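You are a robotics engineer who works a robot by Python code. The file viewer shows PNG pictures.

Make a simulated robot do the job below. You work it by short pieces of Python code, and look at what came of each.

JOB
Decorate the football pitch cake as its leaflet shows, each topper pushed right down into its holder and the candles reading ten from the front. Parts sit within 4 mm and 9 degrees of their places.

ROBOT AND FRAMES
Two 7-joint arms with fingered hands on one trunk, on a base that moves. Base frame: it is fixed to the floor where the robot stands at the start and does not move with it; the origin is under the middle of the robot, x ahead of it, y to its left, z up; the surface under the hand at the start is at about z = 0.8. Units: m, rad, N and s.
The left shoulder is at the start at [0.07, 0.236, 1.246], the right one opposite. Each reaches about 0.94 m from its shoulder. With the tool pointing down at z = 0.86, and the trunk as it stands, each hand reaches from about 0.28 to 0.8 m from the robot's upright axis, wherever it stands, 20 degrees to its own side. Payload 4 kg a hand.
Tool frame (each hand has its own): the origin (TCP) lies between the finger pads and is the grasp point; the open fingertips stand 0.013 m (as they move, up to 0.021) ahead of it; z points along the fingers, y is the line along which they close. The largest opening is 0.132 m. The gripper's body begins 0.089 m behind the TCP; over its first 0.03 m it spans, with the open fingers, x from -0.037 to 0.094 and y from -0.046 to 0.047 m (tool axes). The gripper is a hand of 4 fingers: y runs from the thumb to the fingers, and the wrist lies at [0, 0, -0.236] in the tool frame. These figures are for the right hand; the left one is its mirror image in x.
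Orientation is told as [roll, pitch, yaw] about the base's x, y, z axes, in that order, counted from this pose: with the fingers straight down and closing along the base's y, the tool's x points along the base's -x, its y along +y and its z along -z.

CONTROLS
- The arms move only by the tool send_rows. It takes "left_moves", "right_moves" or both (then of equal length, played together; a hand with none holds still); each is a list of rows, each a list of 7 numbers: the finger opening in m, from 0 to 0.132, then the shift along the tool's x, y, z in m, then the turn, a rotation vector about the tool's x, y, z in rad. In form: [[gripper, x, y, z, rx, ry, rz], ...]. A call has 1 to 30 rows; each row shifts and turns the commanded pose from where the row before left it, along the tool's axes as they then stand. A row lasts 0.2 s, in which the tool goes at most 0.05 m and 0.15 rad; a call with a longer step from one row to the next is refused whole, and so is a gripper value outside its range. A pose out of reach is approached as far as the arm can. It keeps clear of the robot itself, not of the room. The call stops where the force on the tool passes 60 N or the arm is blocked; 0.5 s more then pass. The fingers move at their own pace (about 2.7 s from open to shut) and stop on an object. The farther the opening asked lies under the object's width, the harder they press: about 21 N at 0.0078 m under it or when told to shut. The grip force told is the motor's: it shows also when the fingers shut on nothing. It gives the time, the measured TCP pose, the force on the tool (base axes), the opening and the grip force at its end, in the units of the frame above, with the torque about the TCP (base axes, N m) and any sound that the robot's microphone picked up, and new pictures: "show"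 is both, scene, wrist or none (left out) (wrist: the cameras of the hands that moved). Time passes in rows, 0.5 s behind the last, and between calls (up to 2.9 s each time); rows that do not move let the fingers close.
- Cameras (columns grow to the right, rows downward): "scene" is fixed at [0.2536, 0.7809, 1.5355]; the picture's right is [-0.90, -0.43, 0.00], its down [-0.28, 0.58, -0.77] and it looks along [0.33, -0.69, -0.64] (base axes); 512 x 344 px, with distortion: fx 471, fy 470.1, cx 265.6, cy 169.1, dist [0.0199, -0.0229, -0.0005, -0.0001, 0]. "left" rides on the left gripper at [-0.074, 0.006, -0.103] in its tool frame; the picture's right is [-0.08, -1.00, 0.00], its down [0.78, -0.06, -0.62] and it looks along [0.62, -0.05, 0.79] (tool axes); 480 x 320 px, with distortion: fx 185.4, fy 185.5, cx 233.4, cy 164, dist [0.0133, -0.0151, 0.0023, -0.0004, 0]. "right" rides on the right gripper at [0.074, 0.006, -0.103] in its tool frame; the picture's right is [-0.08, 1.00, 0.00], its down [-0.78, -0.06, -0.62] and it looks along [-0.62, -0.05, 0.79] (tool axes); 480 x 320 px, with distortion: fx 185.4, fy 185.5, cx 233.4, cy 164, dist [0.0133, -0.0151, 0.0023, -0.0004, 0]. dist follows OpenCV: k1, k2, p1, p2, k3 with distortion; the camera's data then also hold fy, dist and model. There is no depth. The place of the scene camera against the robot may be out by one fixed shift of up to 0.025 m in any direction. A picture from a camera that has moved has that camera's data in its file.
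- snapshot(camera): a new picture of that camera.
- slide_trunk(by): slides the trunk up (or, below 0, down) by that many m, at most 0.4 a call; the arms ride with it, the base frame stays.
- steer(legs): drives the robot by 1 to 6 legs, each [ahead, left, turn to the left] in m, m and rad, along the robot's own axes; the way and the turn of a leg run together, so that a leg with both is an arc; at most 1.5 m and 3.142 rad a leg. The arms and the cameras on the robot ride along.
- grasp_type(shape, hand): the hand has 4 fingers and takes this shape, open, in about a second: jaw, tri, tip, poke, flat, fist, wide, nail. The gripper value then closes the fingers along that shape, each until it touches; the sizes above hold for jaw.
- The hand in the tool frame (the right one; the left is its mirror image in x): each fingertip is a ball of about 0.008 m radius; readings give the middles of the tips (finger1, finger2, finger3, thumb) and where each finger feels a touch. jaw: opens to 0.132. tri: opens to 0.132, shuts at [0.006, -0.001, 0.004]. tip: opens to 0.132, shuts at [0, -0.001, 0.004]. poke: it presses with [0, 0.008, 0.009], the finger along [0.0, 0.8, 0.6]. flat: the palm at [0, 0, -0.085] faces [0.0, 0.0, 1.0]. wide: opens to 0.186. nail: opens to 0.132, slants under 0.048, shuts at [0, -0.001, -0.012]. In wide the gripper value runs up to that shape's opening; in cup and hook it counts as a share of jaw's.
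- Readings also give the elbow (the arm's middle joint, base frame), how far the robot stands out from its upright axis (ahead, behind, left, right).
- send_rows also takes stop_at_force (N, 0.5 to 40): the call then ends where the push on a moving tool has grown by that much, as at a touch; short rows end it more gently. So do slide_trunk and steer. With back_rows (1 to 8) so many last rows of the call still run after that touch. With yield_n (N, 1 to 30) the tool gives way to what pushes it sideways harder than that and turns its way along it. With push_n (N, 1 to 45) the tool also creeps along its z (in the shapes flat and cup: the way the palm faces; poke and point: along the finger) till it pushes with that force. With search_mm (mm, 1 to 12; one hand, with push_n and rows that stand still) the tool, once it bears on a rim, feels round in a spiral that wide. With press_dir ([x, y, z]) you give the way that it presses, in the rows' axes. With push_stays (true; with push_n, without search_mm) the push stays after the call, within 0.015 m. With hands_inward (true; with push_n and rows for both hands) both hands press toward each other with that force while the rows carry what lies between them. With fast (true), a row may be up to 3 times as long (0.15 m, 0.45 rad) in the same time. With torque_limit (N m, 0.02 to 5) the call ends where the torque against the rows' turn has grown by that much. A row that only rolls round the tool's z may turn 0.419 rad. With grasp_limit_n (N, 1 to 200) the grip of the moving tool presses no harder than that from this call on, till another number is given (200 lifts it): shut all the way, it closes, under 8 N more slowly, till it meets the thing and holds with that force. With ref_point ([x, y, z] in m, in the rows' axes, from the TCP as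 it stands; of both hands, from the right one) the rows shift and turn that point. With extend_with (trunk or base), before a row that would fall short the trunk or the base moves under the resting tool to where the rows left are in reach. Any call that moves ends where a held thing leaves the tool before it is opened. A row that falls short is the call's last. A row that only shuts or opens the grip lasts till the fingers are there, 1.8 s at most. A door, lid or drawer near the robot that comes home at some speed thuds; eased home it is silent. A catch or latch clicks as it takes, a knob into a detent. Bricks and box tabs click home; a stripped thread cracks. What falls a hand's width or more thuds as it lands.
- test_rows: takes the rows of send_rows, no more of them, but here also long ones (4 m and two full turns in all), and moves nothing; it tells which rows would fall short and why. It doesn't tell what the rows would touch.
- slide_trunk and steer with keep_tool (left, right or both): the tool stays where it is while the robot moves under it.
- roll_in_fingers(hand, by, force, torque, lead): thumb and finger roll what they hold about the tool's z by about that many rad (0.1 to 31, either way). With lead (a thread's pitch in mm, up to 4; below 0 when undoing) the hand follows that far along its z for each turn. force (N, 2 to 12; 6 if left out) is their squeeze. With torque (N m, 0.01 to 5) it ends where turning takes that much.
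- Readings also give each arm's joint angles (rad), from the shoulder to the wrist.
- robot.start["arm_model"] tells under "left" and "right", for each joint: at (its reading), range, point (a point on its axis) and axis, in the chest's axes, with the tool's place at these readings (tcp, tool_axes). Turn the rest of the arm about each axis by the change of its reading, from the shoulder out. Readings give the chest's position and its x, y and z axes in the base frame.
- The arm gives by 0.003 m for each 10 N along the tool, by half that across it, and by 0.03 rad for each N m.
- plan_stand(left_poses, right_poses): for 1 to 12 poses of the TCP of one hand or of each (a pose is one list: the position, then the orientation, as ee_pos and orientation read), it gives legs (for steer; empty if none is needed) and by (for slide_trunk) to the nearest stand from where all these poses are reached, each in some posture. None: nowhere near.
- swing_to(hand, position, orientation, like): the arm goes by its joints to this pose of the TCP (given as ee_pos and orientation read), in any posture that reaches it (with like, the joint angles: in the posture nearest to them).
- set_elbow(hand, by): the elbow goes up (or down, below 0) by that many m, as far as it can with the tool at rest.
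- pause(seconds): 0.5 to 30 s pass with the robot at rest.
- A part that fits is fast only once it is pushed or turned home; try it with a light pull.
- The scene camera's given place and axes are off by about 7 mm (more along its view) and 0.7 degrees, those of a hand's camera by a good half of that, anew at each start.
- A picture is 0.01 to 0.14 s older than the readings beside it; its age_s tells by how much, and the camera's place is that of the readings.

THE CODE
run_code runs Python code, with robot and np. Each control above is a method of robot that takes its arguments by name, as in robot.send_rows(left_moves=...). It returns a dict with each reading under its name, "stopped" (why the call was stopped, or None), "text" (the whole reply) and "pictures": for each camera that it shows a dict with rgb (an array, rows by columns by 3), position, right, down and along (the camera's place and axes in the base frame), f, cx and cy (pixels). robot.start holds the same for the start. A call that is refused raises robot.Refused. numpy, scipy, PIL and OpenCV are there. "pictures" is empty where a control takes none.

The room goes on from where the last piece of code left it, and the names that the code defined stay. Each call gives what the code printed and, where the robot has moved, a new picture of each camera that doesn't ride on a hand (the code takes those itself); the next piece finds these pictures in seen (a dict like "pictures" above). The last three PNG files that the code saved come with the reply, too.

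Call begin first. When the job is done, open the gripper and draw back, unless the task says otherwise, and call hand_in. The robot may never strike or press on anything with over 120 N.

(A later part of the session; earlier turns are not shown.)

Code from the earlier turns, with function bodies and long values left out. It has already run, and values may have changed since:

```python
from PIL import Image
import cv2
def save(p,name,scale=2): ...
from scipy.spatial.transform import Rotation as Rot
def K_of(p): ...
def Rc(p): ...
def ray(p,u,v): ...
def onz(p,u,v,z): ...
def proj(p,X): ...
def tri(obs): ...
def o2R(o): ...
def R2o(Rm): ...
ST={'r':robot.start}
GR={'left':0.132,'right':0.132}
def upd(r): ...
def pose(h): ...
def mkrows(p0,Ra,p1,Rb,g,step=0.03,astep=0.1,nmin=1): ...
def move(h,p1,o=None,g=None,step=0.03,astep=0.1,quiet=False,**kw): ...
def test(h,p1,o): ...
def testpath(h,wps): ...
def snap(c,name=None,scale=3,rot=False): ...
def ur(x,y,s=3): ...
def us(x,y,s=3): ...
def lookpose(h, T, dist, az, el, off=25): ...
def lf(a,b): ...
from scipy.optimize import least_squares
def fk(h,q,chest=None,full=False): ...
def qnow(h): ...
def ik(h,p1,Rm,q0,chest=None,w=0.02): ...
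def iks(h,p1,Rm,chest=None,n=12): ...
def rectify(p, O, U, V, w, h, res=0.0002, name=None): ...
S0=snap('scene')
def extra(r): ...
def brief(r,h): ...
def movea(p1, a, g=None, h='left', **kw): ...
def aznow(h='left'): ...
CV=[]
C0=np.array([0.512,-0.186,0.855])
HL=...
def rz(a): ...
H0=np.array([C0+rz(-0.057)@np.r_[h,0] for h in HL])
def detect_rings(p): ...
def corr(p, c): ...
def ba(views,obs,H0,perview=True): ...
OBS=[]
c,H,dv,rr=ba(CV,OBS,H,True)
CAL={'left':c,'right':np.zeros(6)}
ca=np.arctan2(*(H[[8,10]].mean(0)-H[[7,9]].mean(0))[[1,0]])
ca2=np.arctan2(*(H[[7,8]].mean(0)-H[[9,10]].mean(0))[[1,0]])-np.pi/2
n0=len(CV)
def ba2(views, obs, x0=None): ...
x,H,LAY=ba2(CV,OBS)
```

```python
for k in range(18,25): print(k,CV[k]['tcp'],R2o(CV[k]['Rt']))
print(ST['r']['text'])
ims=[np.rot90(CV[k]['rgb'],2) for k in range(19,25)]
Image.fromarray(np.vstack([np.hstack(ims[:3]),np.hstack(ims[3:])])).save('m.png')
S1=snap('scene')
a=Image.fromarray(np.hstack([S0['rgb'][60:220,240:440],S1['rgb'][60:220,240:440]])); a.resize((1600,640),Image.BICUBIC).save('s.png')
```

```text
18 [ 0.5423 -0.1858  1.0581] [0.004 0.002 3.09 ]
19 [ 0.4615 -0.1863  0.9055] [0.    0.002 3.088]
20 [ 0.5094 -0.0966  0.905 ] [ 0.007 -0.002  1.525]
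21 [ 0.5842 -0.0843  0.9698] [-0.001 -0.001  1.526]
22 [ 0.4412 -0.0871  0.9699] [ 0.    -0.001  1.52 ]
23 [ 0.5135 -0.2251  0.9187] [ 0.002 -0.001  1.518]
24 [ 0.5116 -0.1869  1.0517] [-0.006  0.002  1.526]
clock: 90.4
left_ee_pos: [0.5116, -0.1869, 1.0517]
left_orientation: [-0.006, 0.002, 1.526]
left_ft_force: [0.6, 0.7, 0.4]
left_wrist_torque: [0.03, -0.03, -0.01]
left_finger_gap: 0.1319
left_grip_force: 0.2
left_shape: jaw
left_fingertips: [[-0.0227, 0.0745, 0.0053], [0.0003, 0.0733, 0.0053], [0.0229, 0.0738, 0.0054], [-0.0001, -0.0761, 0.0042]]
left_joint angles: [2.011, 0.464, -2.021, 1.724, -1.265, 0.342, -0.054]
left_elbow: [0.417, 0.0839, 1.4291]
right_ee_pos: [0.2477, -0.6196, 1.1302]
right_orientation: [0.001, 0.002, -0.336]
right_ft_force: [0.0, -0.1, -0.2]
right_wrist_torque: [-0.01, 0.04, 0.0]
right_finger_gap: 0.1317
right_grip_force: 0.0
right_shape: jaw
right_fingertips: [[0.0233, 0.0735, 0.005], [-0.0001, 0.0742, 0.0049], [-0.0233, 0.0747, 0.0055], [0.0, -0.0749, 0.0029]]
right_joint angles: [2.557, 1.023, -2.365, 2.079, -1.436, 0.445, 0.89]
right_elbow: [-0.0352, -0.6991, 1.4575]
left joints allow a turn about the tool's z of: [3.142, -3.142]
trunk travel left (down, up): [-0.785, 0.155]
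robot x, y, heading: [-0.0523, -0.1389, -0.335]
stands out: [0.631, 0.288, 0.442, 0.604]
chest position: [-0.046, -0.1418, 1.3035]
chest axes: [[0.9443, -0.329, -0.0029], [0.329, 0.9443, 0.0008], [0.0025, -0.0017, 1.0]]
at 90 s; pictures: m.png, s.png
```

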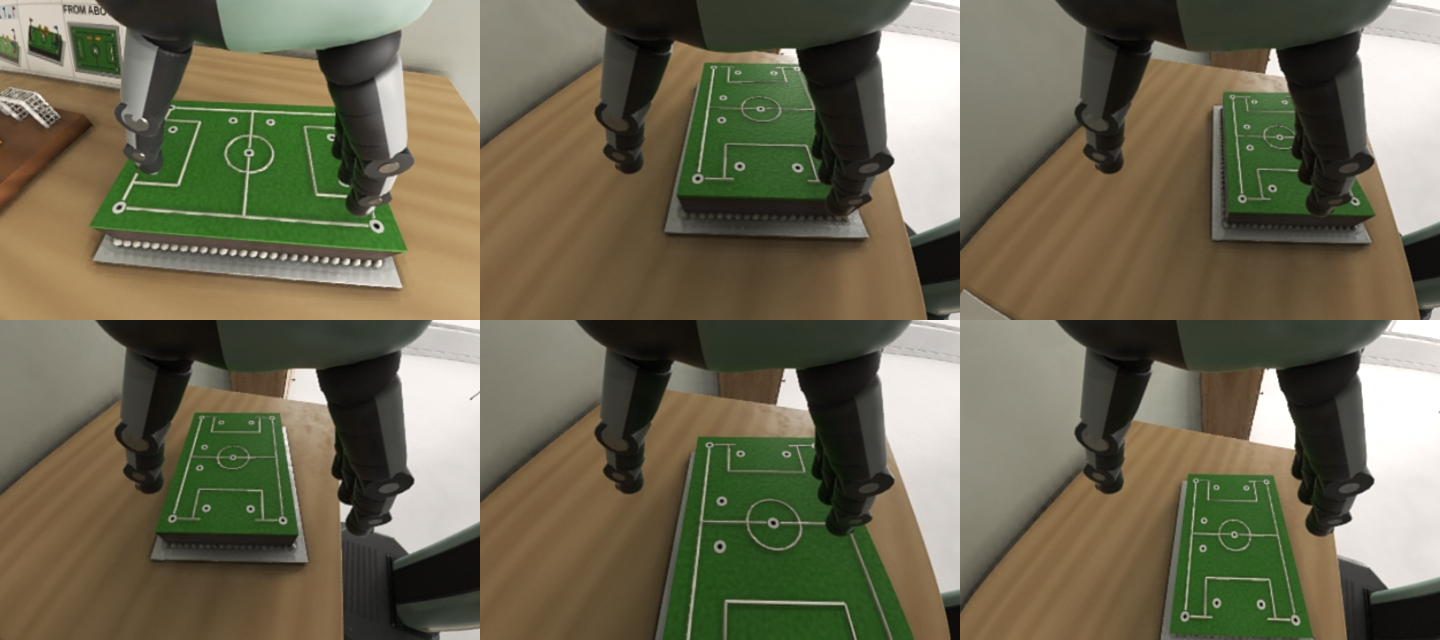

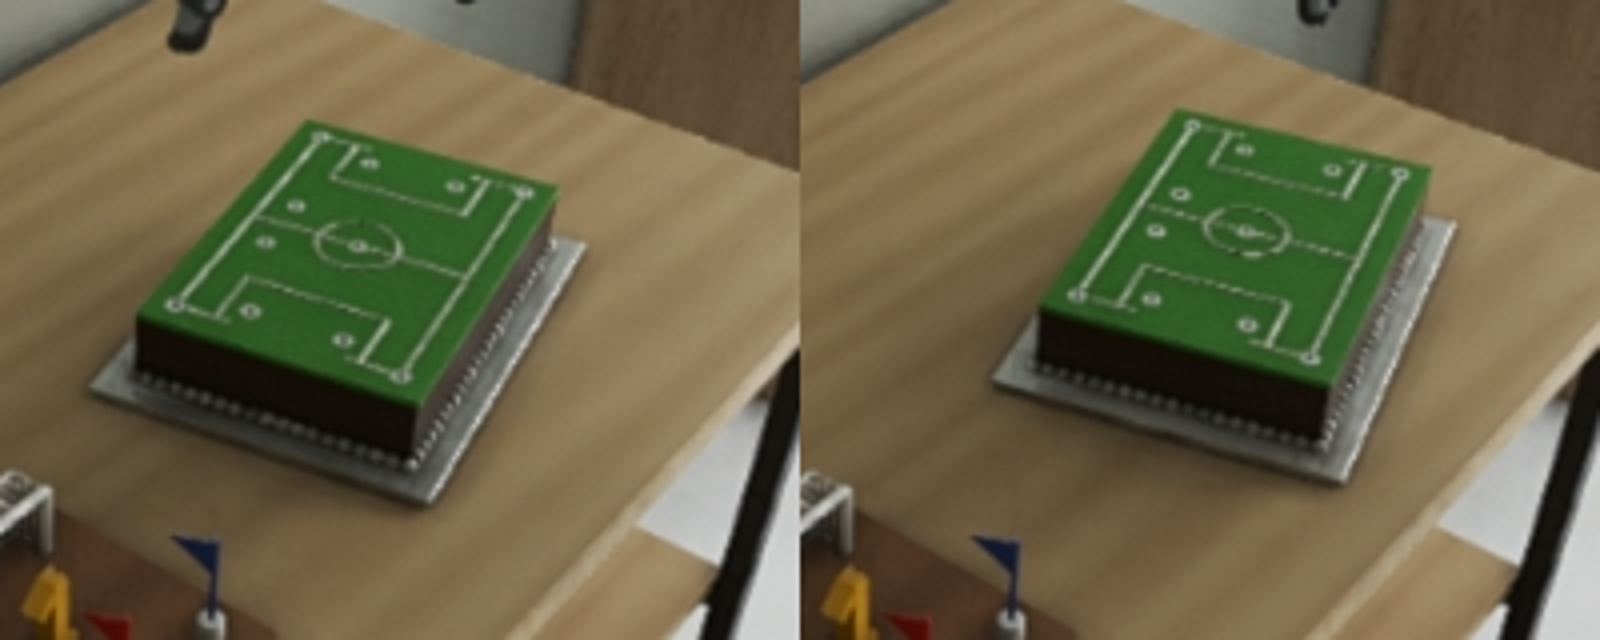

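```python
CAL['left']=x[:6].copy(); CAKE0=np.r_[x[6:9],x[9]]
L3=np.c_[LAY,np.zeros(11)]
def Hof(ck): return ck[:3]+L3@rz(ck[3]).T
def cc(p,h='left'): return corr(p,CAL[h])
def fitcake(p,ck,h='left',tol=3,fixz=True):
    d=detect_rings(p); q=cc(p,h); ck=np.array(ck,float)
    for it in range(3):
        uv=proj(q,Hof(ck)); o=[]
        for j in range(11):
            e=np.linalg.norm(d-uv[j],axis=1); i=e.argmin()
            if e[i]<(tol if it==0 else 1.8): o.append((j,d[i]))
        if len(o)<2: return None,o,None
        J=[j for j,_ in o];U=np.array([u for _,u in o])
        s=least_squares(lambda v:np.r_[(proj(q,Hof(v)[J])-U).ravel(),(v[2]-CAKE0[2])*(1e4 if fixz else 100)],ck,x_scale=0.001,loss='soft_l1',f_scale=0.5); ck=s.x
    return ck,o,np.std(s.fun)
p=cc(CV[24]); a=onz(p,*ur(1234-960,534-320,1),0.8562); b=onz(p,*ur(1185-960,617-320,1),0.8562); c_=onz(p,*ur(1197-960,481-320,1),0.8562)
ck=np.r_[a,np.arctan2(*(b-c_)[[1,0]])-np.pi/2]; print(ck)
for k in range(20,25):
    v,o,e=fitcake(CV[k],ck,tol=5); print(k,v,len(o),e, 'shift',np.linalg.norm(v[:2]-CAKE0[:2]))
for k in range(14,20):
    v,o,e=fitcake(CV[k],CAKE0,tol=5); print(k,v,len(o),e)
```

```text
[ 0.4686 -0.2258  0.8562 -0.0067]
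20 [ 0.4681 -0.2254  0.8562  0.0037] 7 0.06995816894723844 shift 0.06103715667568445
21 [ 0.4687 -0.2233  0.8562  0.0012] 7 0.12976001776185148 shift 0.05916754440948885
22 [ 0.4685 -0.2245  0.8562  0.0025] 7 0.1905649067761795 shift 0.06012926183815249
23 [ 0.468  -0.2242  0.8562 -0.0006] 6 0.13708306433190778 shift 0.06031310351677441
24 [ 0.4679 -0.2247  0.8562  0.0023] 10 0.09535478860130935 shift 0.06077915821694049
14 [ 0.5137 -0.1843  0.8562 -0.0542] 9 0.257626239456234
15 [ 0.5131 -0.1839  0.8562 -0.0505] 8 0.08864187802378515
16 [ 0.5125 -0.1851  0.8562 -0.0515] 9 0.25491559926752444
17 [ 0.5134 -0.1835  0.8562 -0.0507] 10 0.08979625162331097
18 [ 0.5135 -0.1852  0.8562 -0.0566] 10 0.05898037335823639
19 [ 0.511  -0.1856  0.8562 -0.0511] 6 0.39823851870120647
at 90 s; pictures: none, as the robot has not moved
```

```python
CAKE=np.array([0.4682,-0.2244,0.8562,0.002])
ta=-0.24
TV=[]
r=movea([0.52,0.0,1.0],-0.8,quiet=True)
for (x_,y_,z_,a) in [(0.56,0.2,0.94,ta-1.57),(0.59,0.31,0.94,ta-1.57),(0.6,0.22,0.95,ta-3.14),(0.57,0.22,0.95,ta-1.57),(0.56,0.23,0.93,ta),(0.49,0.24,0.94,ta),(0.54,0.13,0.94,ta+1.57),(0.57,0.24,0.94,ta+1.57)]:
    r=movea([x_,y_,z_],a,quiet=True)
    if extra(r): print(extra(r))
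    TV.append(snap('left'))
def mosaic(ps,name,cols=2,s=1.5):
    ims=[cv2.resize(np.ascontiguousarray(np.rot90(p['rgb'],2)),None,fx=s,fy=s,interpolation=cv2.INTER_CUBIC) for p in ps]
    while len(ims)%cols: ims.append(np.zeros_like(ims[0]))
    Image.fromarray(np.vstack([np.hstack(ims[i:i+cols]) for i in range(0,len(ims),cols)])).save(name)
mosaic(TV[:4],'m1.png');mosaic(TV[4:],'m2.png')
```

```text
at 116 s; pictures: scene, m1.png, m2.png
```

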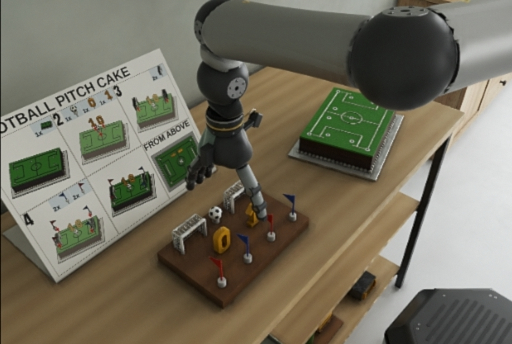

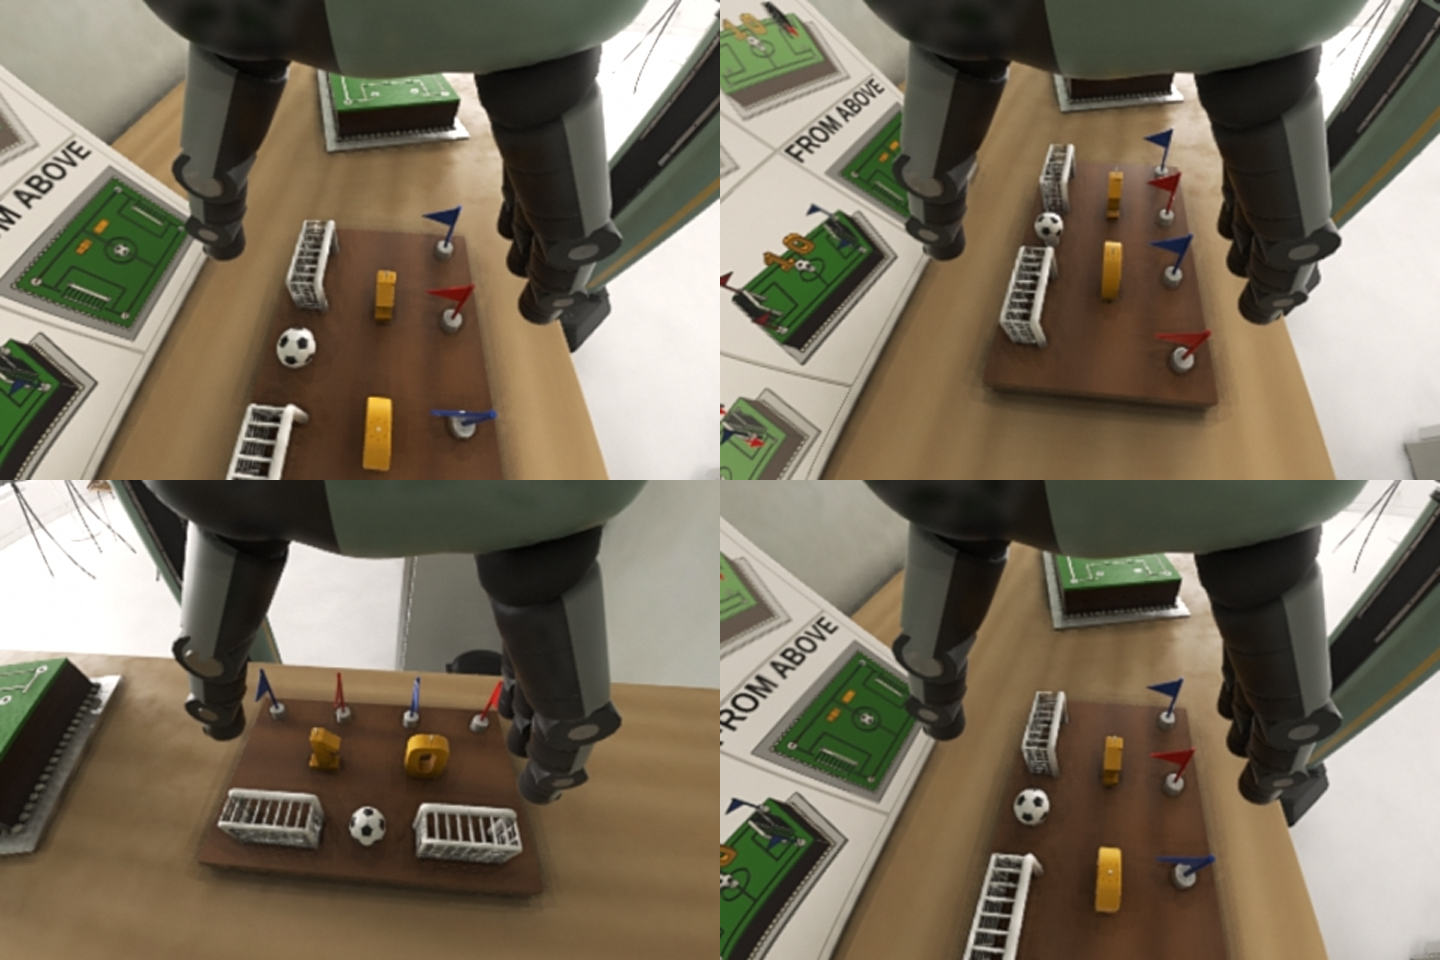

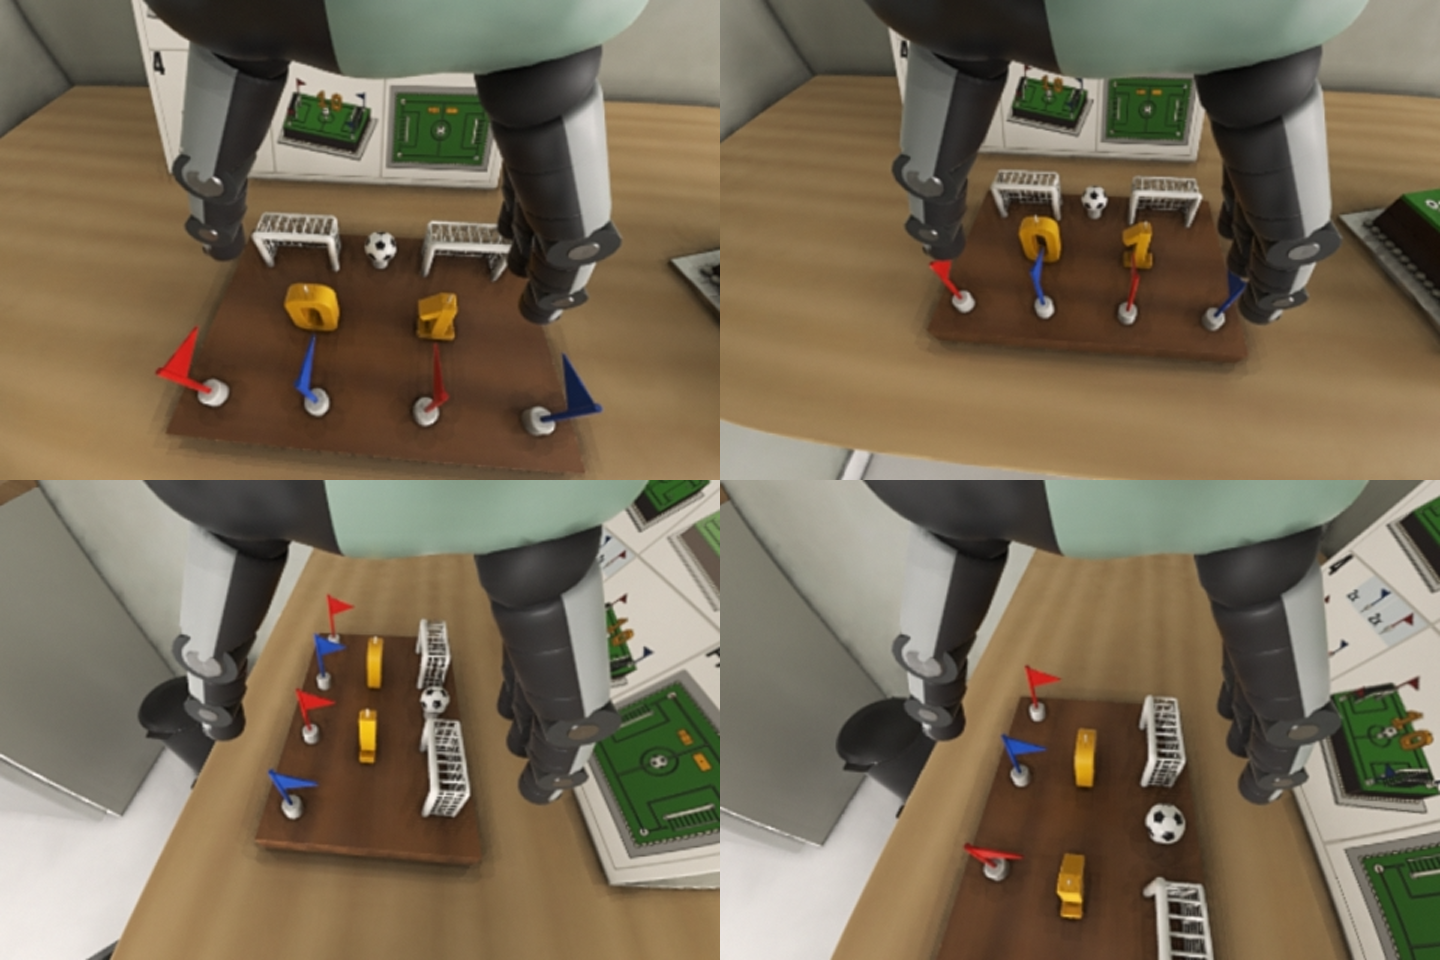

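```python
def um(x,y): return ur(x%720,y%480,1.5)
def T(pts): 
    X,e=tri([(cc(TV[k]),*um(x,y)) for k,x,y in pts]); return X,np.round(np.abs(e).max(),1)
K={}
K['ball']=T([(0,296,347),(2,367,825),(3,1031,806),(4,380,246),(5,1094,200),(7,1165,823)])
K['wick0']=T([(0,378,428),(3,1110,871),(4,307,286),(7,1086,737),(1,1112,248)])
K['fb1top']=T([(0,460,207),(4,600,408),(6,270,771),(1,1171,130),(2,261,669)])
K['fb1tip']=T([(0,422,217),(4,563,354),(6,318,784),(1,1144,139)])
K['fr1top']=T([(0,473,286),(6,297,690),(7,964,847),(3,1194,751),(2,339,673)])
K['fr1tip']=T([(0,428,293),(6,335,703),(7,1022,857),(3,1150,757),(4,436,341)])
K['fb2top']=T([(0,496,415),(6,316,634),(7,1003,736),(3,1215,858),(2,417,678)])
K['fr2top']=T([(4,157,371),(6,329,596),(7,1027,667),(1,1211,333)])
K['fb1base']=T([(0,446,245),(4,541,420),(6,292,804),(5,1215,317),(2,277,710)])
K['fr1base']=T([(0,453,317),(4,428,408),(6,310,731),(5,1128,311),(7,995,866)])
K['fb2base']=T([(4,316,400),(6,323,679),(5,1044,305),(7,1019,772),(1,1174,274)])
K['fr2base']=T([(4,211,391),(5,962,298),(7,1037,710),(1,1184,357)])
K['trayNR']=T([(4,584,472),(6,256,842),(5,1247,352),(0,463,235)])
K['trayNL']=T([(4,166,432),(5,928,331),(1,1217,404),(7,1021,697)])
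K['trayFR']=T([(6,481,856),(2,198,860)])
for k,v in K.items(): print(k,v)
d=K['fr2base'][0]-K['fb1base'][0]; print(np.arctan2(d[1],d[0])-np.pi/2, np.linalg.norm(d))
d=K['trayNL'][0]-K['trayNR'][0]; print(np.arctan2(d[1],d[0])-np.pi/2, np.linalg.norm(d))
```

```text
ball (array([0.615 , 0.2145, 0.8489]), np.float64(1.6))
wick0 (array([0.5684, 0.2717, 0.8833]), np.float64(1.2))
fb1top (array([0.4782, 0.1413, 0.8918]), np.float64(1.6))
fb1tip (array([0.5047, 0.1348, 0.8782]), np.float64(0.9))
fr1top (array([0.4941, 0.2085, 0.8914]), np.float64(2.3))
fr1tip (array([0.522 , 0.2019, 0.8786]), np.float64(2.4))
fb2top (array([0.5116, 0.2757, 0.8924]), np.float64(1.7))
fr2top (array([0.5287, 0.3444, 0.8915]), np.float64(1.6))
fb1base (array([0.4784, 0.1409, 0.837 ]), np.float64(1.5))
fr1base (array([0.4951, 0.2081, 0.8373]), np.float64(1.9))
fb2base (array([0.5115, 0.2761, 0.8366]), np.float64(1.6))
fr2base (array([0.5289, 0.3429, 0.837 ]), np.float64(1.1))
trayNR (array([0.4498, 0.1224, 0.824 ]), np.float64(1.5))
trayNL (array([0.5118, 0.3739, 0.8235]), np.float64(1.0))
trayFR (array([0.611 , 0.0833, 0.8265]), np.float64(0.2))
-0.24512851817463654 0.20817354574784672
-0.24163662620746051 0.25902843508336953
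at 116 s; pictures: none, as the robot has not moved
```

```python
from PIL import ImageDraw
ta=-0.243; ex=np.array([np.cos(ta),np.sin(ta),0]); ey=np.array([-np.sin(ta),np.cos(ta),0]); ez=np.array([0,0,1.])
TO=np.mean([K[k][0] for k in ['fb1base','fr1base','fb2base','fr2base']],0); TO[2]=0.8245
def tl(X): return np.array([(X-TO)@ex,(X-TO)@ey,X[2]-TO[2]])
def tw(a,b,c=0): return TO+a*ex+b*ey+c*ez
for k,v in K.items(): print(k,np.round(tl(v[0])*1000,1))
def grid(im,w,h,res,a0=0,b0=0,step=0.01,sa=1):
    im=Image.fromarray(im); d=ImageDraw.Draw(im,'RGBA')
    for v in np.arange(np.ceil((a0-w/2)/step),np.floor((a0+w/2)/step)+1)*step:
        x=(sa*(v-a0)+w/2)/res; d.line([(x,0),(x,im.height)],fill=(0,255,255,70)); d.text((x+2,2),'%d'%round(v*1000),fill=(0,255,255,255))
    for v in np.arange(np.ceil((b0-h/2)/step),np.floor((b0+h/2)/step)+1)*step:
        y=(h/2-(v-b0))/res; d.line([(0,y),(im.width,y)],fill=(0,255,255,70)); d.text((2,y+2),'%d'%round(v*1000),fill=(0,255,255,255))
    return np.array(im)
def vplane(p,xp,y0,w,h=0.08,res=0.00016,z0=0.03):
    return grid(rectify(cc(p),tw(xp,y0,z0),-ey,ez,w,h,res),w,h,res,y0,z0,sa=-1)
def hplane(p,z,x0,y0,w,h,res=0.00016):
    return grid(rectify(cc(p),tw(x0,y0,z),-ey,ex,w,h,res),w,h,res,y0,x0,sa=-1)
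Image.fromarray(np.vstack([vplane(TV[5],0.050,0,0.22),vplane(TV[5],0.108,0,0.22)])).save('m1.png')
Image.fromarray(np.vstack([hplane(TV[2],0.04,0.12,0,0.22,0.06),hplane(TV[4],0.04,0.12,0,0.22,0.06),hplane(TV[0],0.04,0.12,0,0.22,0.06)])).save('m2.png')
```

```text
ball [114.9   0.1  24.4]
wick0 [55.9 44.5 58.8]
fb1top [  -0.3 -103.8   67.3]
fb1tip [  27.  -103.7   53.7]
fr1top [ -1.  -34.8  66.9]
fr1tip [ 27.6 -34.5  54.1]
fb2top [-0.2 34.7 67.9]
fr2top [ -0.2 105.5  67. ]
fb1base [  -0.1 -104.1   12.5]
fr1base [  0.1 -34.9  12.8]
fb2base [-0.4 35.  12.1]
fr2base [  0.4 104.1  12.5]
trayNR [ -23.3 -129.    -0.5]
trayNL [-23.7 130.1  -1. ]
trayFR [ 142.5 -128.1    2. ]
at 116 s; pictures: m1.png, m2.png
```

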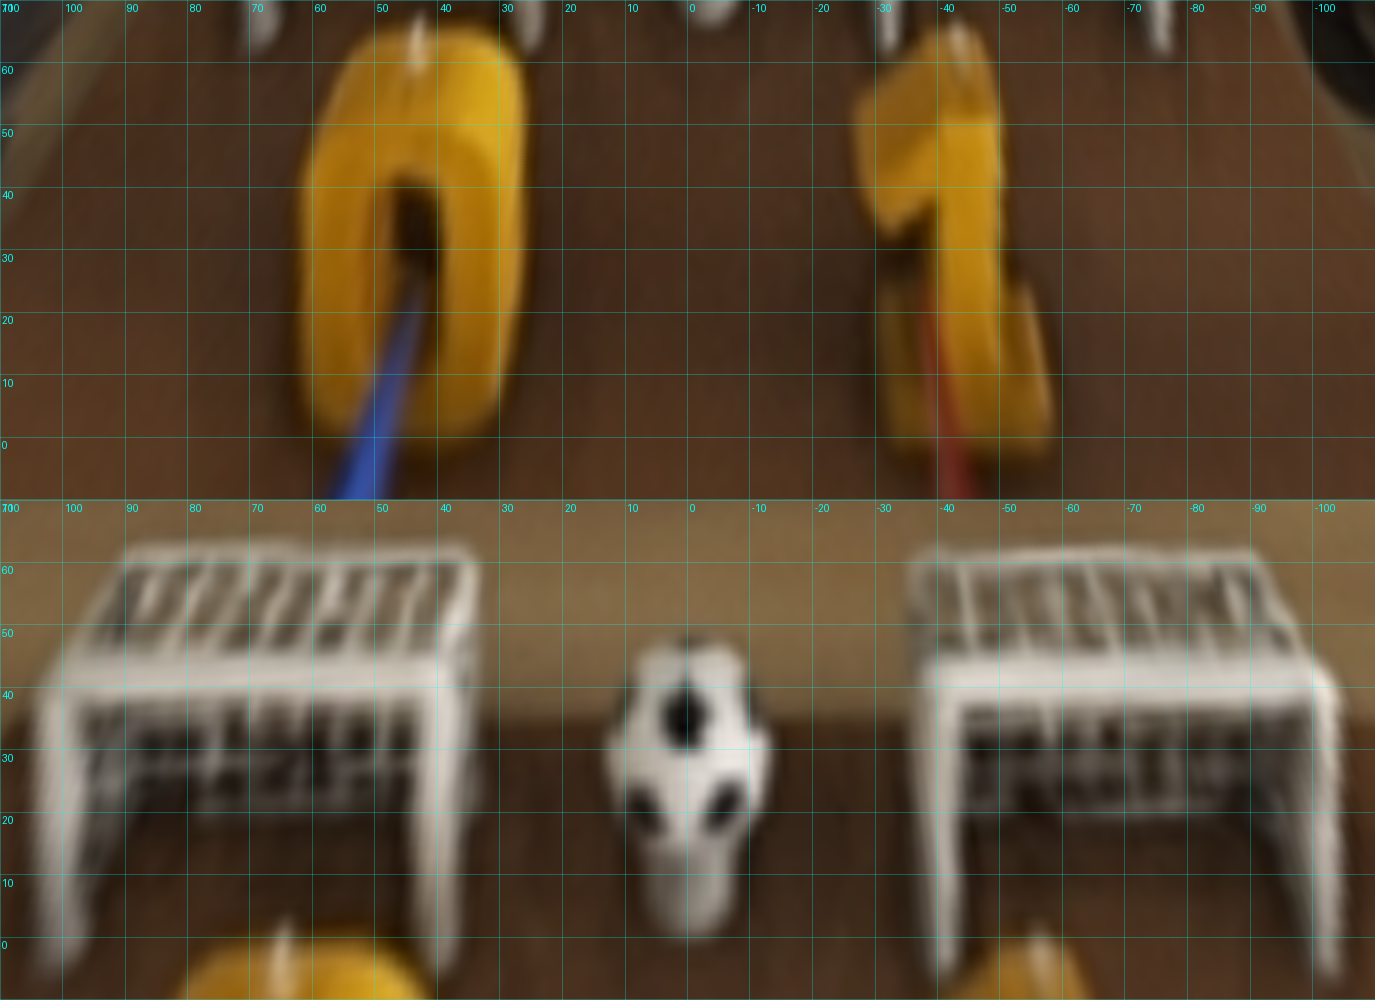

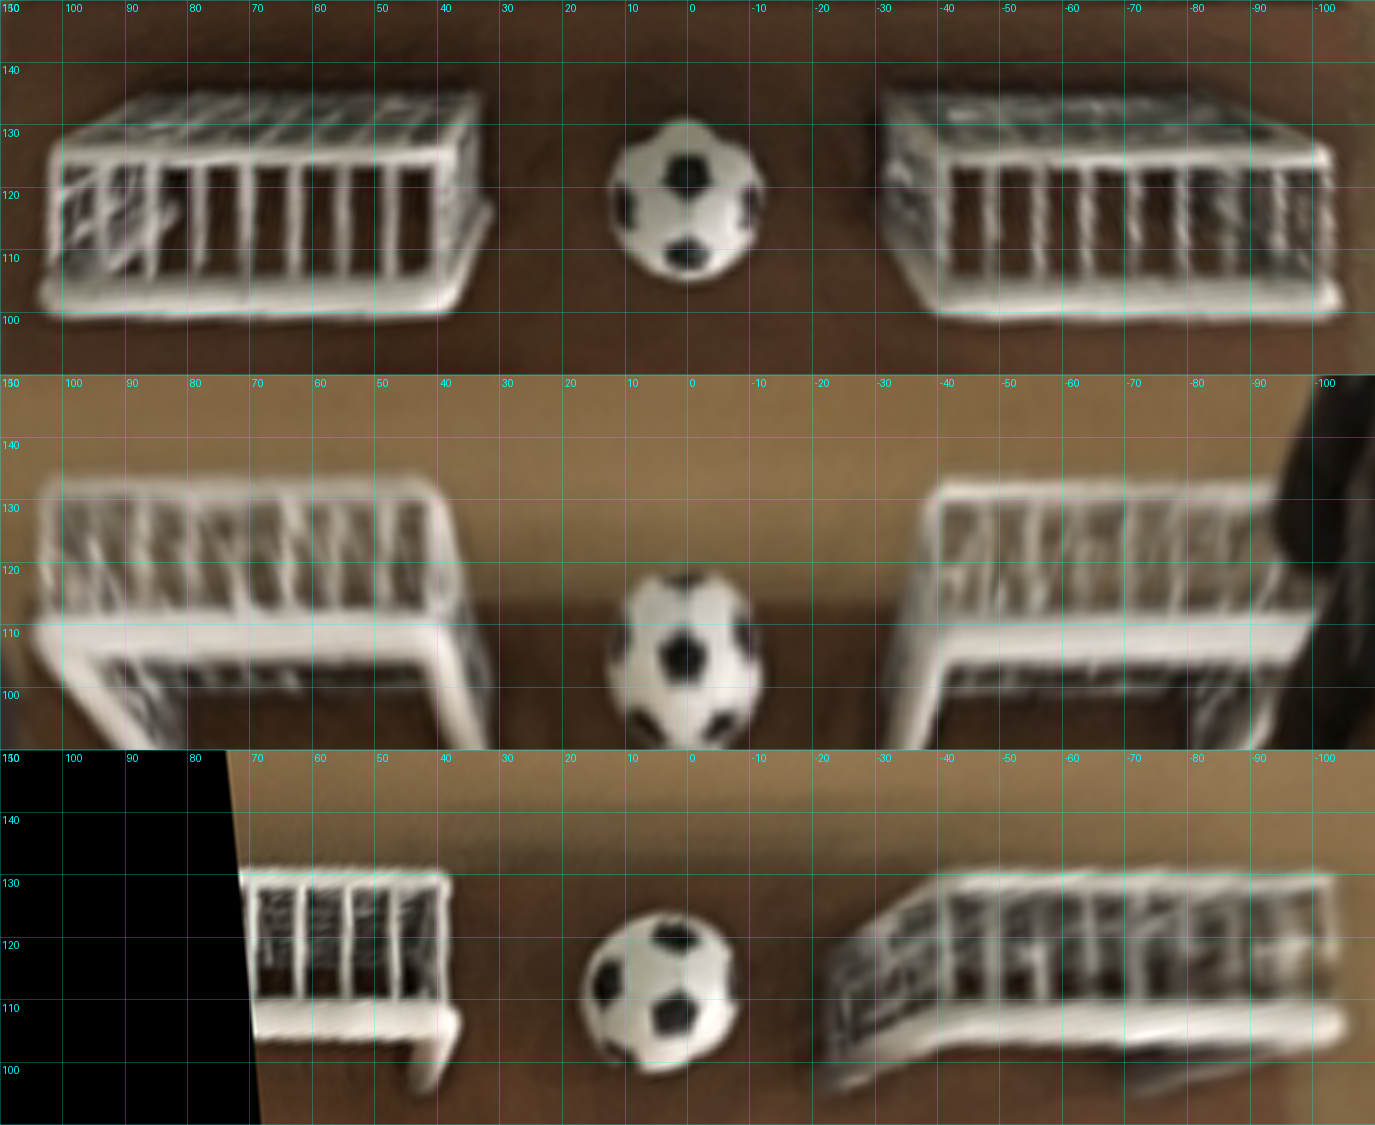

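```python
r=movea([0.5,0.05,1.0],ta,quiet=True)
def grip(g,h='left',n=1,**kw):
    GR[h]=g
    r=upd(robot.send_rows(**{h+'_moves':[[g,0,0,0,0,0,0]]*n},**kw)); return r
ps=[]
for sh in ['jaw','tri','tip']:
    r=upd(robot.grasp_type(shape=sh,hand='left'))
    for g in [0.04,0.014]:
        r=grip(g,n=3); print(sh,g,r['left_finger_gap'],np.round(np.array(r['left_fingertips'])*1000,1).tolist()); ps.append(snap('left'))
mosaic(ps,'m1.png',2)
```

```text
jaw 0.04 0.0401 [[-23.1, 26.0, 4.9], [-0.5, 27.4, 3.6], [22.7, 27.0, 5.0], [0.0, -29.8, 3.2]]
jaw 0.014 0.0153 [[-22.9, 14.8, 5.0], [0.4, 13.6, 4.8], [22.5, 13.8, 5.4], [0.5, -16.0, 2.8]]
tri 0.04 0.0406 [[-23.0, 28.4, 5.9], [-0.5, 27.6, 5.1], [23.5, 97.5, -8.1], [-0.3, -30.0, 4.3]]
tri 0.014 0.0137 [[-22.9, 15.0, 4.7], [0.0, 14.8, 5.5], [23.0, 103.2, -11.8], [-0.5, -17.0, 3.8]]
tip 0.04 0.0402 [[-23.4, 100.7, -9.5], [0.0, 28.6, 5.1], [23.0, 103.2, -11.8], [-0.3, -29.3, 3.6]]
tip 0.014 0.0142 [[-23.5, 100.4, -10.6], [-0.4, 13.8, 5.1], [23.1, 102.1, -12.1], [0.2, -16.1, 3.1]]
at 137 s; pictures: scene, m1.png
```

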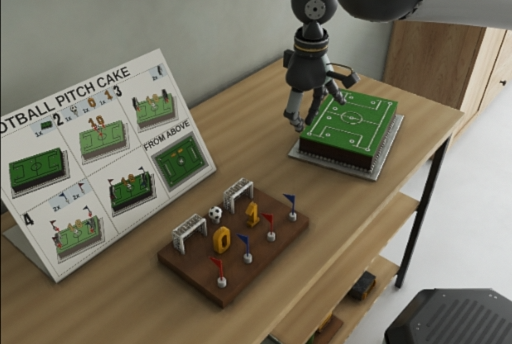

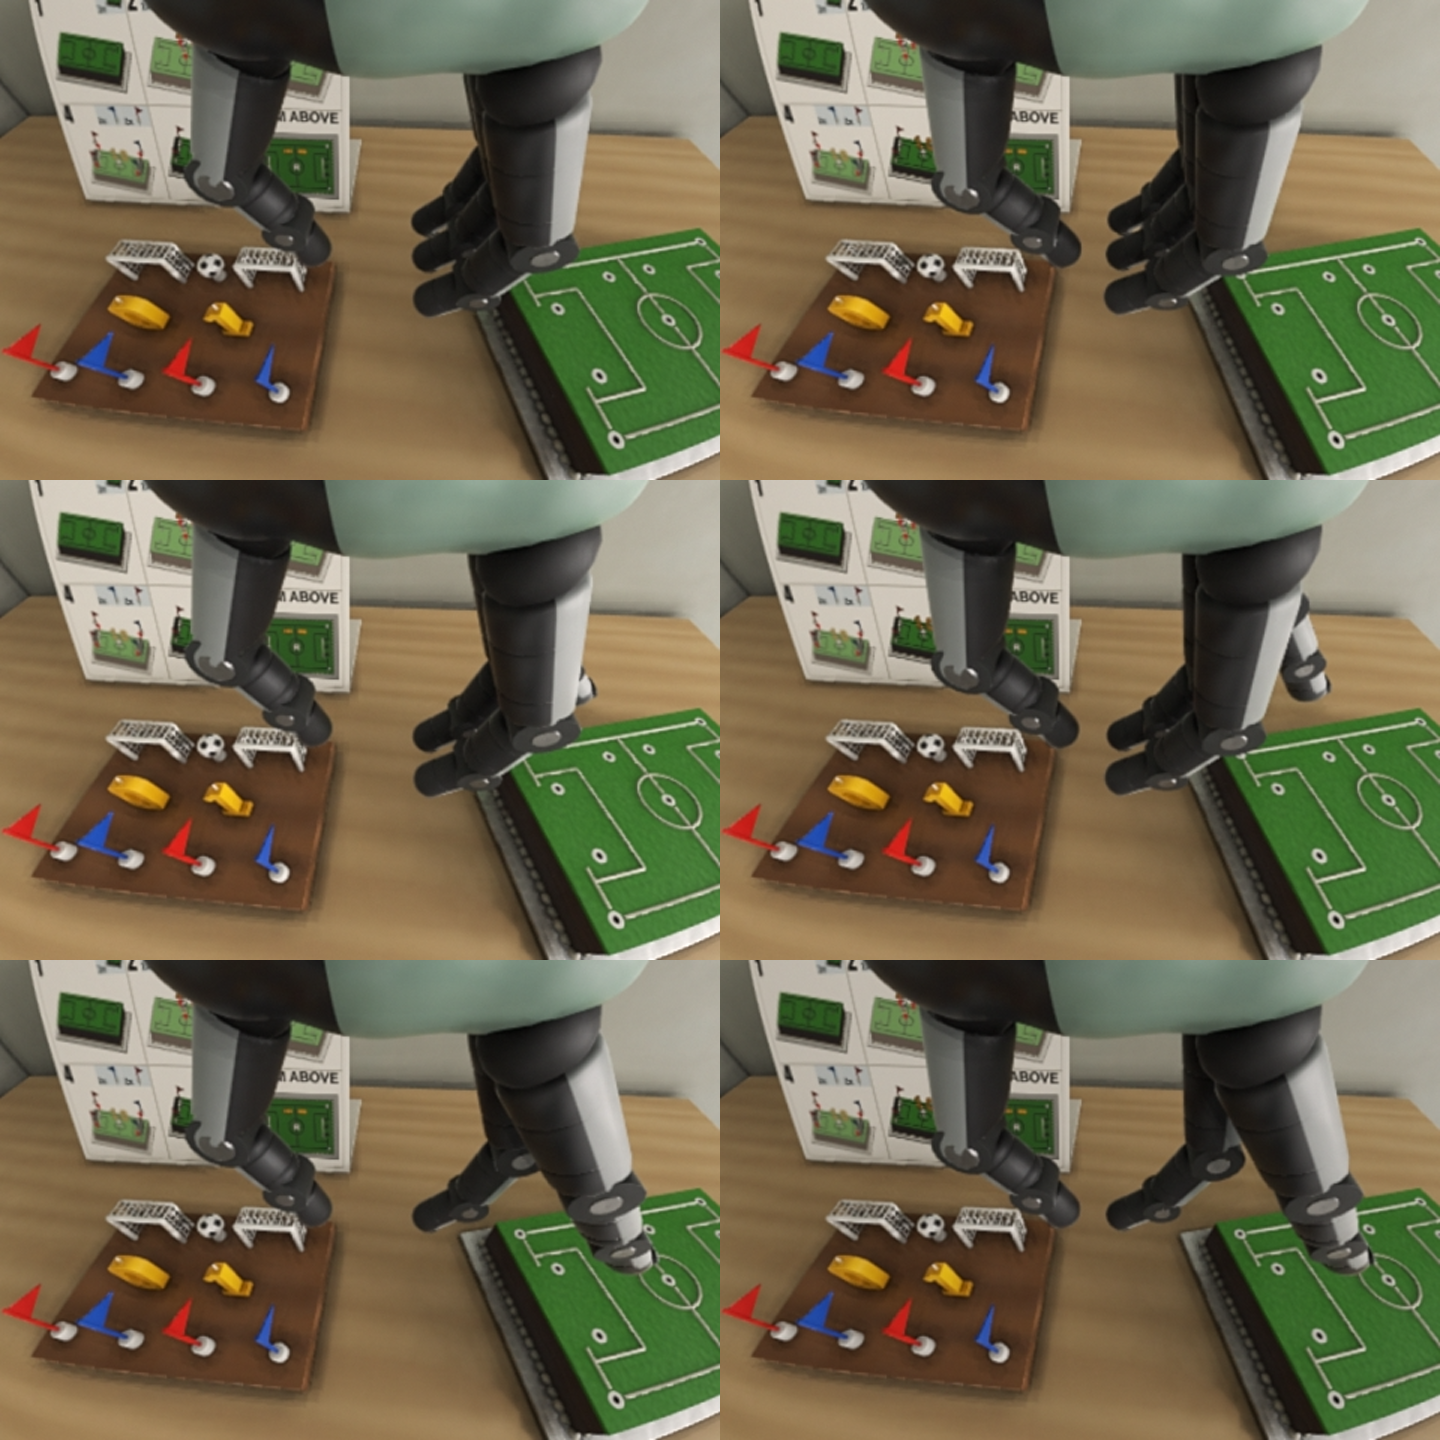

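```python
for az in [0.7,1.0,1.3,1.57]:
  for el,off in [(5,20),(15,20)]:
    p1,Rm=lookpose('right',[0.46,-0.17,1.0],0.24,az,el,off)
    print(az,el,p1,R2o(Rm)); iks('right',p1,Rm,n=6); print(test('right',p1,Rm)[:220].split('\n')[0])
print(qnow('right'))
```

```text
0.7 5 [ 0.3763 -0.2483  1.0445] [-0.     -1.1345  0.7   ]
[ 0.39  0.75 -0.76  2.38 -0.65 -0.57 -0.48] margin 0.13 elbow [-0.02 -0.64  1.07]
[-0.05 -0.4  -0.39  2.36  1.47 -1.91  2.59] margin 0.00 elbow [ 0.   -0.25  0.99]
right hand would fall short: row 4, 5, 6, 7, 8 (row 4: joint 4 at its end (1 is at the shoulder); short by 0.011 m and 0.035 rad; another posture of the arm reaches the last pose; with extend_with the robot looks for a p
0.7 15 [ 0.3836 -0.2422  1.0637] [-0.     -0.9599  0.7   ]
[ 1.08  0.78 -1.26  2.39 -0.79 -0.59  0.09] margin 0.13 elbow [ 0.09 -0.68  1.19]
[-1.15  2.54  0.81  2.4  -0.05 -0.55  0.27] margin 0.00 elbow [ 0.15 -0.65  1.41]
every row is in reach
1.0 5 [ 0.4032 -0.2696  1.0445] [ 0.     -1.1345  1.    ]
[ 0.77  0.87 -1.    2.14 -0.66 -0.05 -0.48] margin 0.37 elbow [ 0.03 -0.68  1.14]
every row is in reach
1.0 15 [ 0.4083 -0.2616  1.0637] [-0.     -0.9599  1.    ]
[ 1.14  0.83 -1.25  2.16 -0.76 -0.11 -0.22] margin 0.35 elbow [ 0.08 -0.69  1.21]
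every row is in reach
1.3 5 [ 0.4352 -0.2819  1.0445] [ 0.     -1.1345  1.3   ]
[ 1.11  0.79 -1.29  1.8  -0.7   0.41 -0.62] margin 0.71 elbow [ 0.09 -0.68  1.19]
every row is in reach
1.3 15 [ 0.4377 -0.2728  1.0637] [ 0.     -0.9599  1.3   ]
[ 1.33  0.74 -1.42  1.85 -0.78  0.32 -0.47] margin 0.66 elbow [ 0.12 -0.68  1.24]
every row is in reach
1.57 5 [ 0.4659 -0.2845  1.0445] [ 0.     -1.1345  1.57  ]
[ 1.36  0.58 -1.55  1.42 -0.78  0.81 -0.82] margin 0.69 elbow [ 0.17 -0.64  1.24]
every row is in reach
1.57 15 [ 0.4659 -0.275   1.0637] [ 0.     -0.9599  1.57  ]
[ 1.51  0.55 -1.62  1.5  -0.83  0.7  -0.72] margin 0.64 elbow [ 0.18 -0.64  1.28]
every row is in reach
[ 2.545  1.026 -2.349  2.075 -1.447  0.442  0.888]
at 137 s; pictures: scene
```

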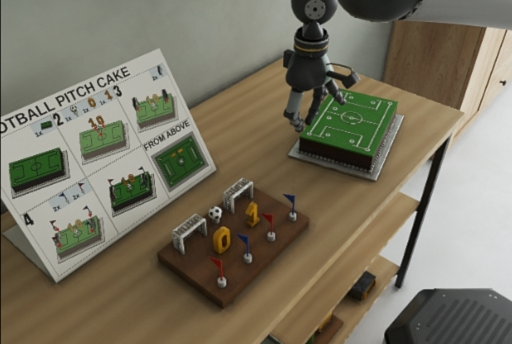

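```python
Tst=np.array([0.46,-0.10,1.0])
r=movea([0.47,0.0,1.0],1.3-np.pi)
p1,Rm=lookpose('right',Tst+[0,-0.03,0.02],0.24,1.3,5,20)
r=move('right',p1,Rm); print(qnow('right'))
r=movea(Tst,1.3-np.pi)
def toolplane(p,h,axis,w=0.2,hh=0.14,z0=-0.04,res=0.0002,off=0):
    # re-project picture p (camera h) on the left tool's y-z or x-z plane; horizontal = tool axis, up = -tool z
    t,Rt=pose('left'); U=Rt[:,axis]; V=-Rt[:,2]
    return grid(rectify(cc(p,h),t-V*z0+off*Rt[:,1-axis],U,V,w,hh,res),w,hh,res,0,-z0)
ims=[]
r=grip(0.02,n=2); p=snap('right','right.png',2,True); ims.append(toolplane(p,'right',1)); print(r['left_fingertips'])
r=upd(robot.grasp_type(shape='jaw',hand='left')); r=grip(0.02,n=3); p=snap('right'); ims.append(toolplane(p,'right',1)); print(r['left_fingertips'])
Image.fromarray(np.vstack(ims)).save('m1.png')
```

```text
left t 141.0 pos [ 0.4706 -0.0018  1.0003] ori [ 0.008 -0.002  1.298] F [0.7, 0.0, 0.0] gap 0.0143 gf 0.2 stop None []
right t 146.1 pos [ 0.4371 -0.2437  1.0663] ori [-0.001 -1.139  1.291] F [-0.7, 0.0, -0.4] gap 0.1317 gf 0.2 stop None []
[ 1.663  0.712 -2.051  1.901 -0.082  0.389 -0.276]
left t 148.1 pos [ 0.4601 -0.1018  1.0014] ori [-0.004  0.001  1.3  ] F [-0.2, -1.2, 0.3] gap 0.0143 gf 0.0 stop None []
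[[-0.0235, 0.1004, -0.0106], [0.0003, 0.0176, 0.0051], [0.0231, 0.1021, -0.0121], [0.0002, -0.0199, 0.0032]]
[[-0.0229, 0.0174, 0.0045], [-0.0007, 0.0185, 0.005], [0.0226, 0.0181, 0.0057], [0.0001, -0.0199, 0.004]]
at 154 s; pictures: scene, right.png, m1.png
```

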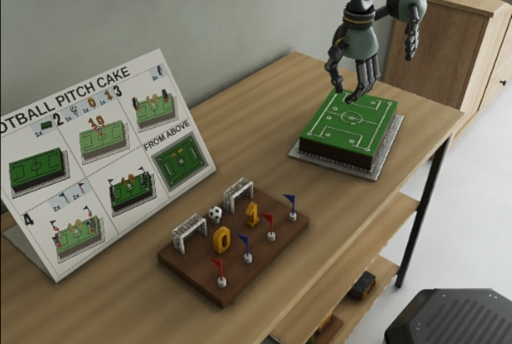

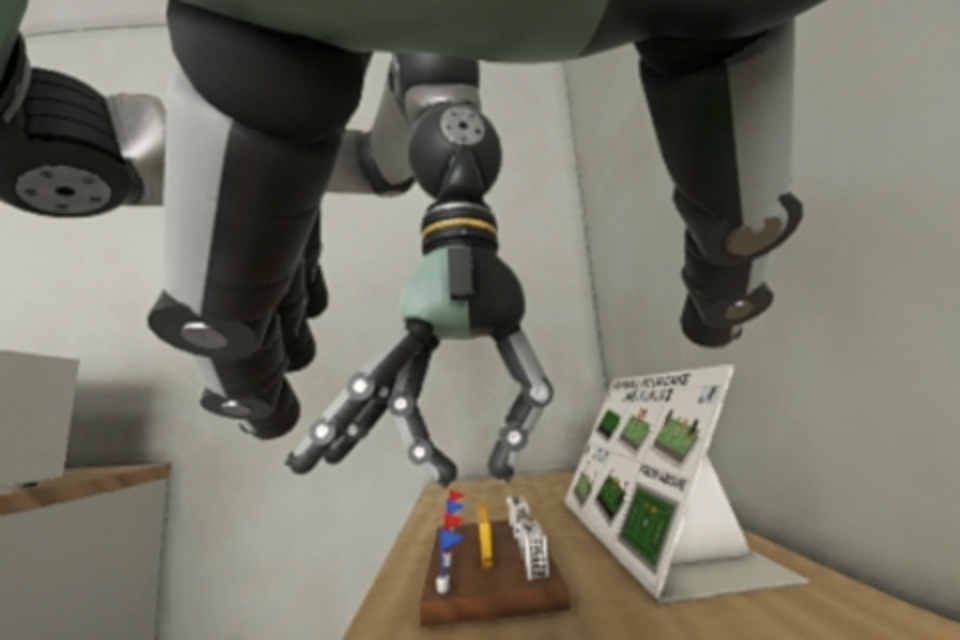

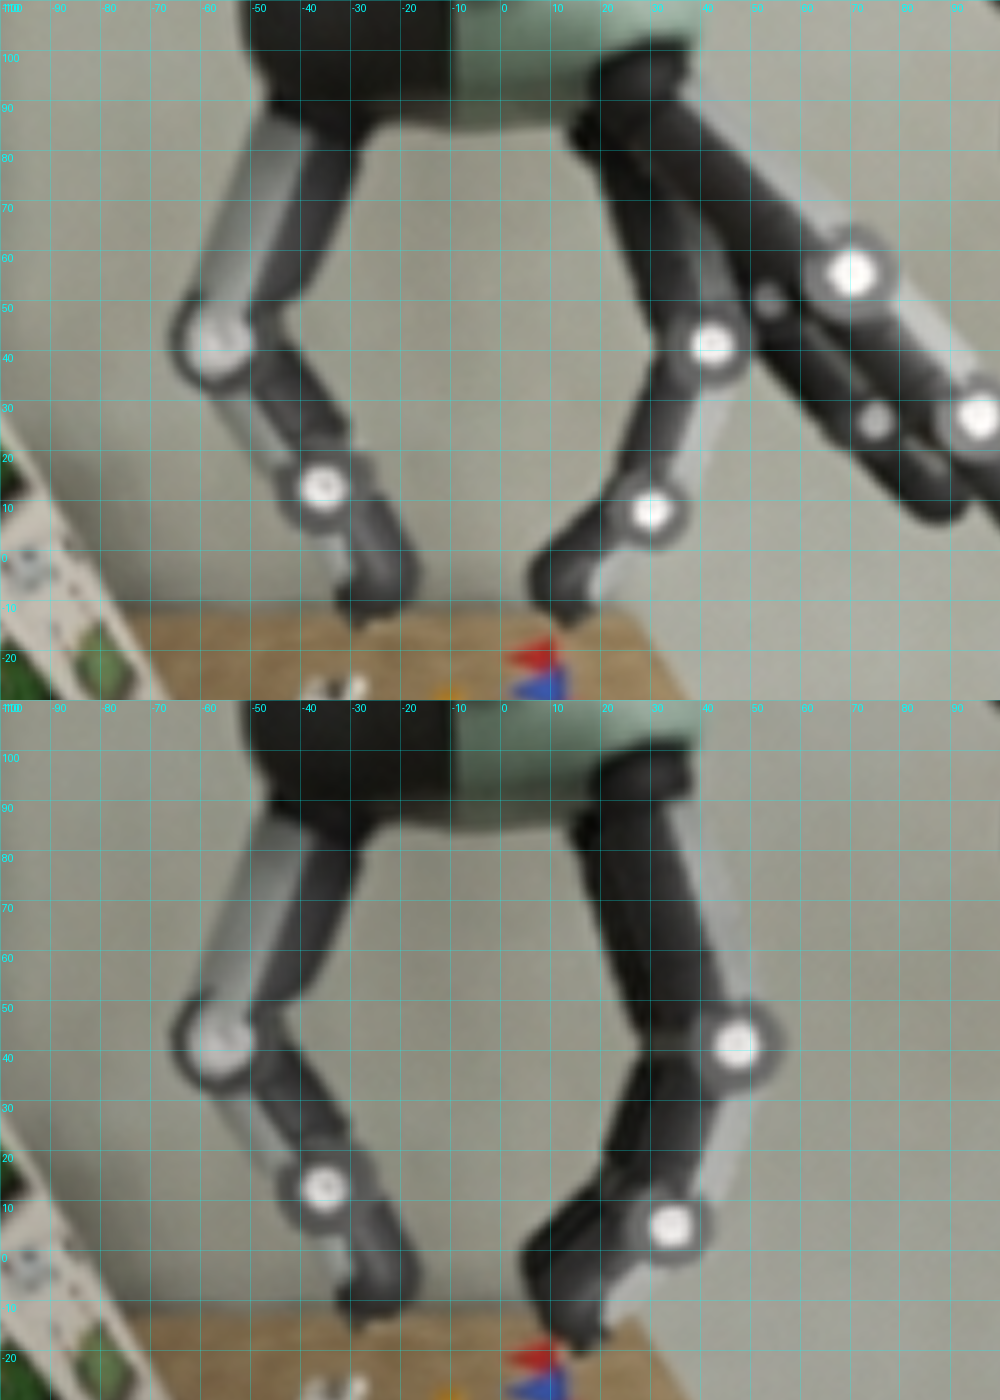

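```python
def goa(p1,a,**kw):
    # turn without crossing the wrist's end stop: azimuth is kept in (-4.4, 1.7)
    a0=aznow(); a0=a0-2*np.pi if a0>1.85 else a0
    p0=pose('left')[0]; n=int(np.ceil(abs(a-a0)/2.5)) or 1
    for i in range(1,n+1):
        r=movea(p0+(np.array(p1)-p0)*i/n,a0+(a-a0)*i/n,quiet=True,**kw)
        if extra(r): print(extra(r))
        if r['stopped']: break
    return r
def camtool(p):
    # calibrated left camera expressed in the tool frame (nominal mount from the reading + correction)
    q=cc(p); t,Rt=p['tcp'],p['Rt']; o=dict(q)
    o['position']=Rt.T@(q['position']-t)
    for n in ['right','down','along']: o[n]=Rt.T@q[n]
    return o
ms=np.array([np.r_[camtool(p)['position'],camtool(p)['along'],camtool(p)['right']] for p in CV]); print(ms.mean(0),ms.std(0))
def crop(p,ctr,half=60,s=8,marks=(),name=None,rot=True):
    u,v=int(round(ctr[0])),int(round(ctr[1])); hx,hy=(half,half) if np.isscalar(half) else half
    M=np.array([[s,0,-(u-hx)*s+ (s-1)/2],[0,s,-(v-hy)*s+(s-1)/2]],float)
    im=Image.fromarray(cv2.warpAffine(p['rgb'],M,(2*hx*s,2*hy*s),flags=cv2.INTER_CUBIC)); d=ImageDraw.Draw(im)
    for uv,col in marks:
        uv=np.atleast_2d(uv)@M[:,:2].T+M[:,2]
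        if len(uv)==1: x,y=uv[0]; d.line([(x-6,y),(x+6,y)],fill=col); d.line([(x,y-6),(x,y+6)],fill=col)
        else: d.line([tuple(a) for a in uv],fill=col)
    if rot: im=im.rotate(180)
    if name: im.save(name)
    return np.array(im)
def sph(q,X,rad):
    d=X-q['position']; D=np.linalg.norm(d); d=d/D; a=np.cross(d,[0.3,0.5,0.8]);a/=np.linalg.norm(a);b=np.cross(d,a); t=np.linspace(0,2*np.pi,40)
    return proj(q,X+rad*(np.outer(np.cos(t),a)+np.outer(np.sin(t),b)))
def circ(q,X,rad):
    t=np.linspace(0,2*np.pi,40); return proj(q,X+rad*np.c_[np.cos(t),np.sin(t),0*t])
def tipsw():
    t,Rt=pose('left'); return t+np.array(ST['r']['left_fingertips'])@Rt.T
BALL=tw(0.115,0,0.0244)
r=goa([0.5,0.05,1.0],-1.0)
r=upd(robot.grasp_type(shape='tip',hand='left')); r=grip(0.038,n=2)
aB=ta+np.radians(70)
r=goa(BALL+[0,0,0.12],aB); r=goa(BALL+[0,0,0.06],aB); brief(r,'left')
p=snap('left'); q=cc(p)
crop(p,proj(q,BALL)[0]+[0,20],(90,60),8,[(sph(q,BALL,0.012),'cyan')]+[(sph(q,x,0.008),'yellow') for x in tipsw()],'m1.png');
```

```text
[-0.0796  0.0045 -0.1115  0.6187 -0.051   0.784  -0.0761 -0.9971 -0.0048] [0.0011 0.001  0.0009 0.0009 0.0012 0.0007 0.0011 0.0001 0.0015]
left t 165.7 pos [0.6167 0.2134 0.9074] ori [-0.003 -0.003 -2.159] F [0.2, -0.6, 0.7] gap 0.0384 gf 0.2 stop None []
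at 166 s; pictures: scene, m1.png
```

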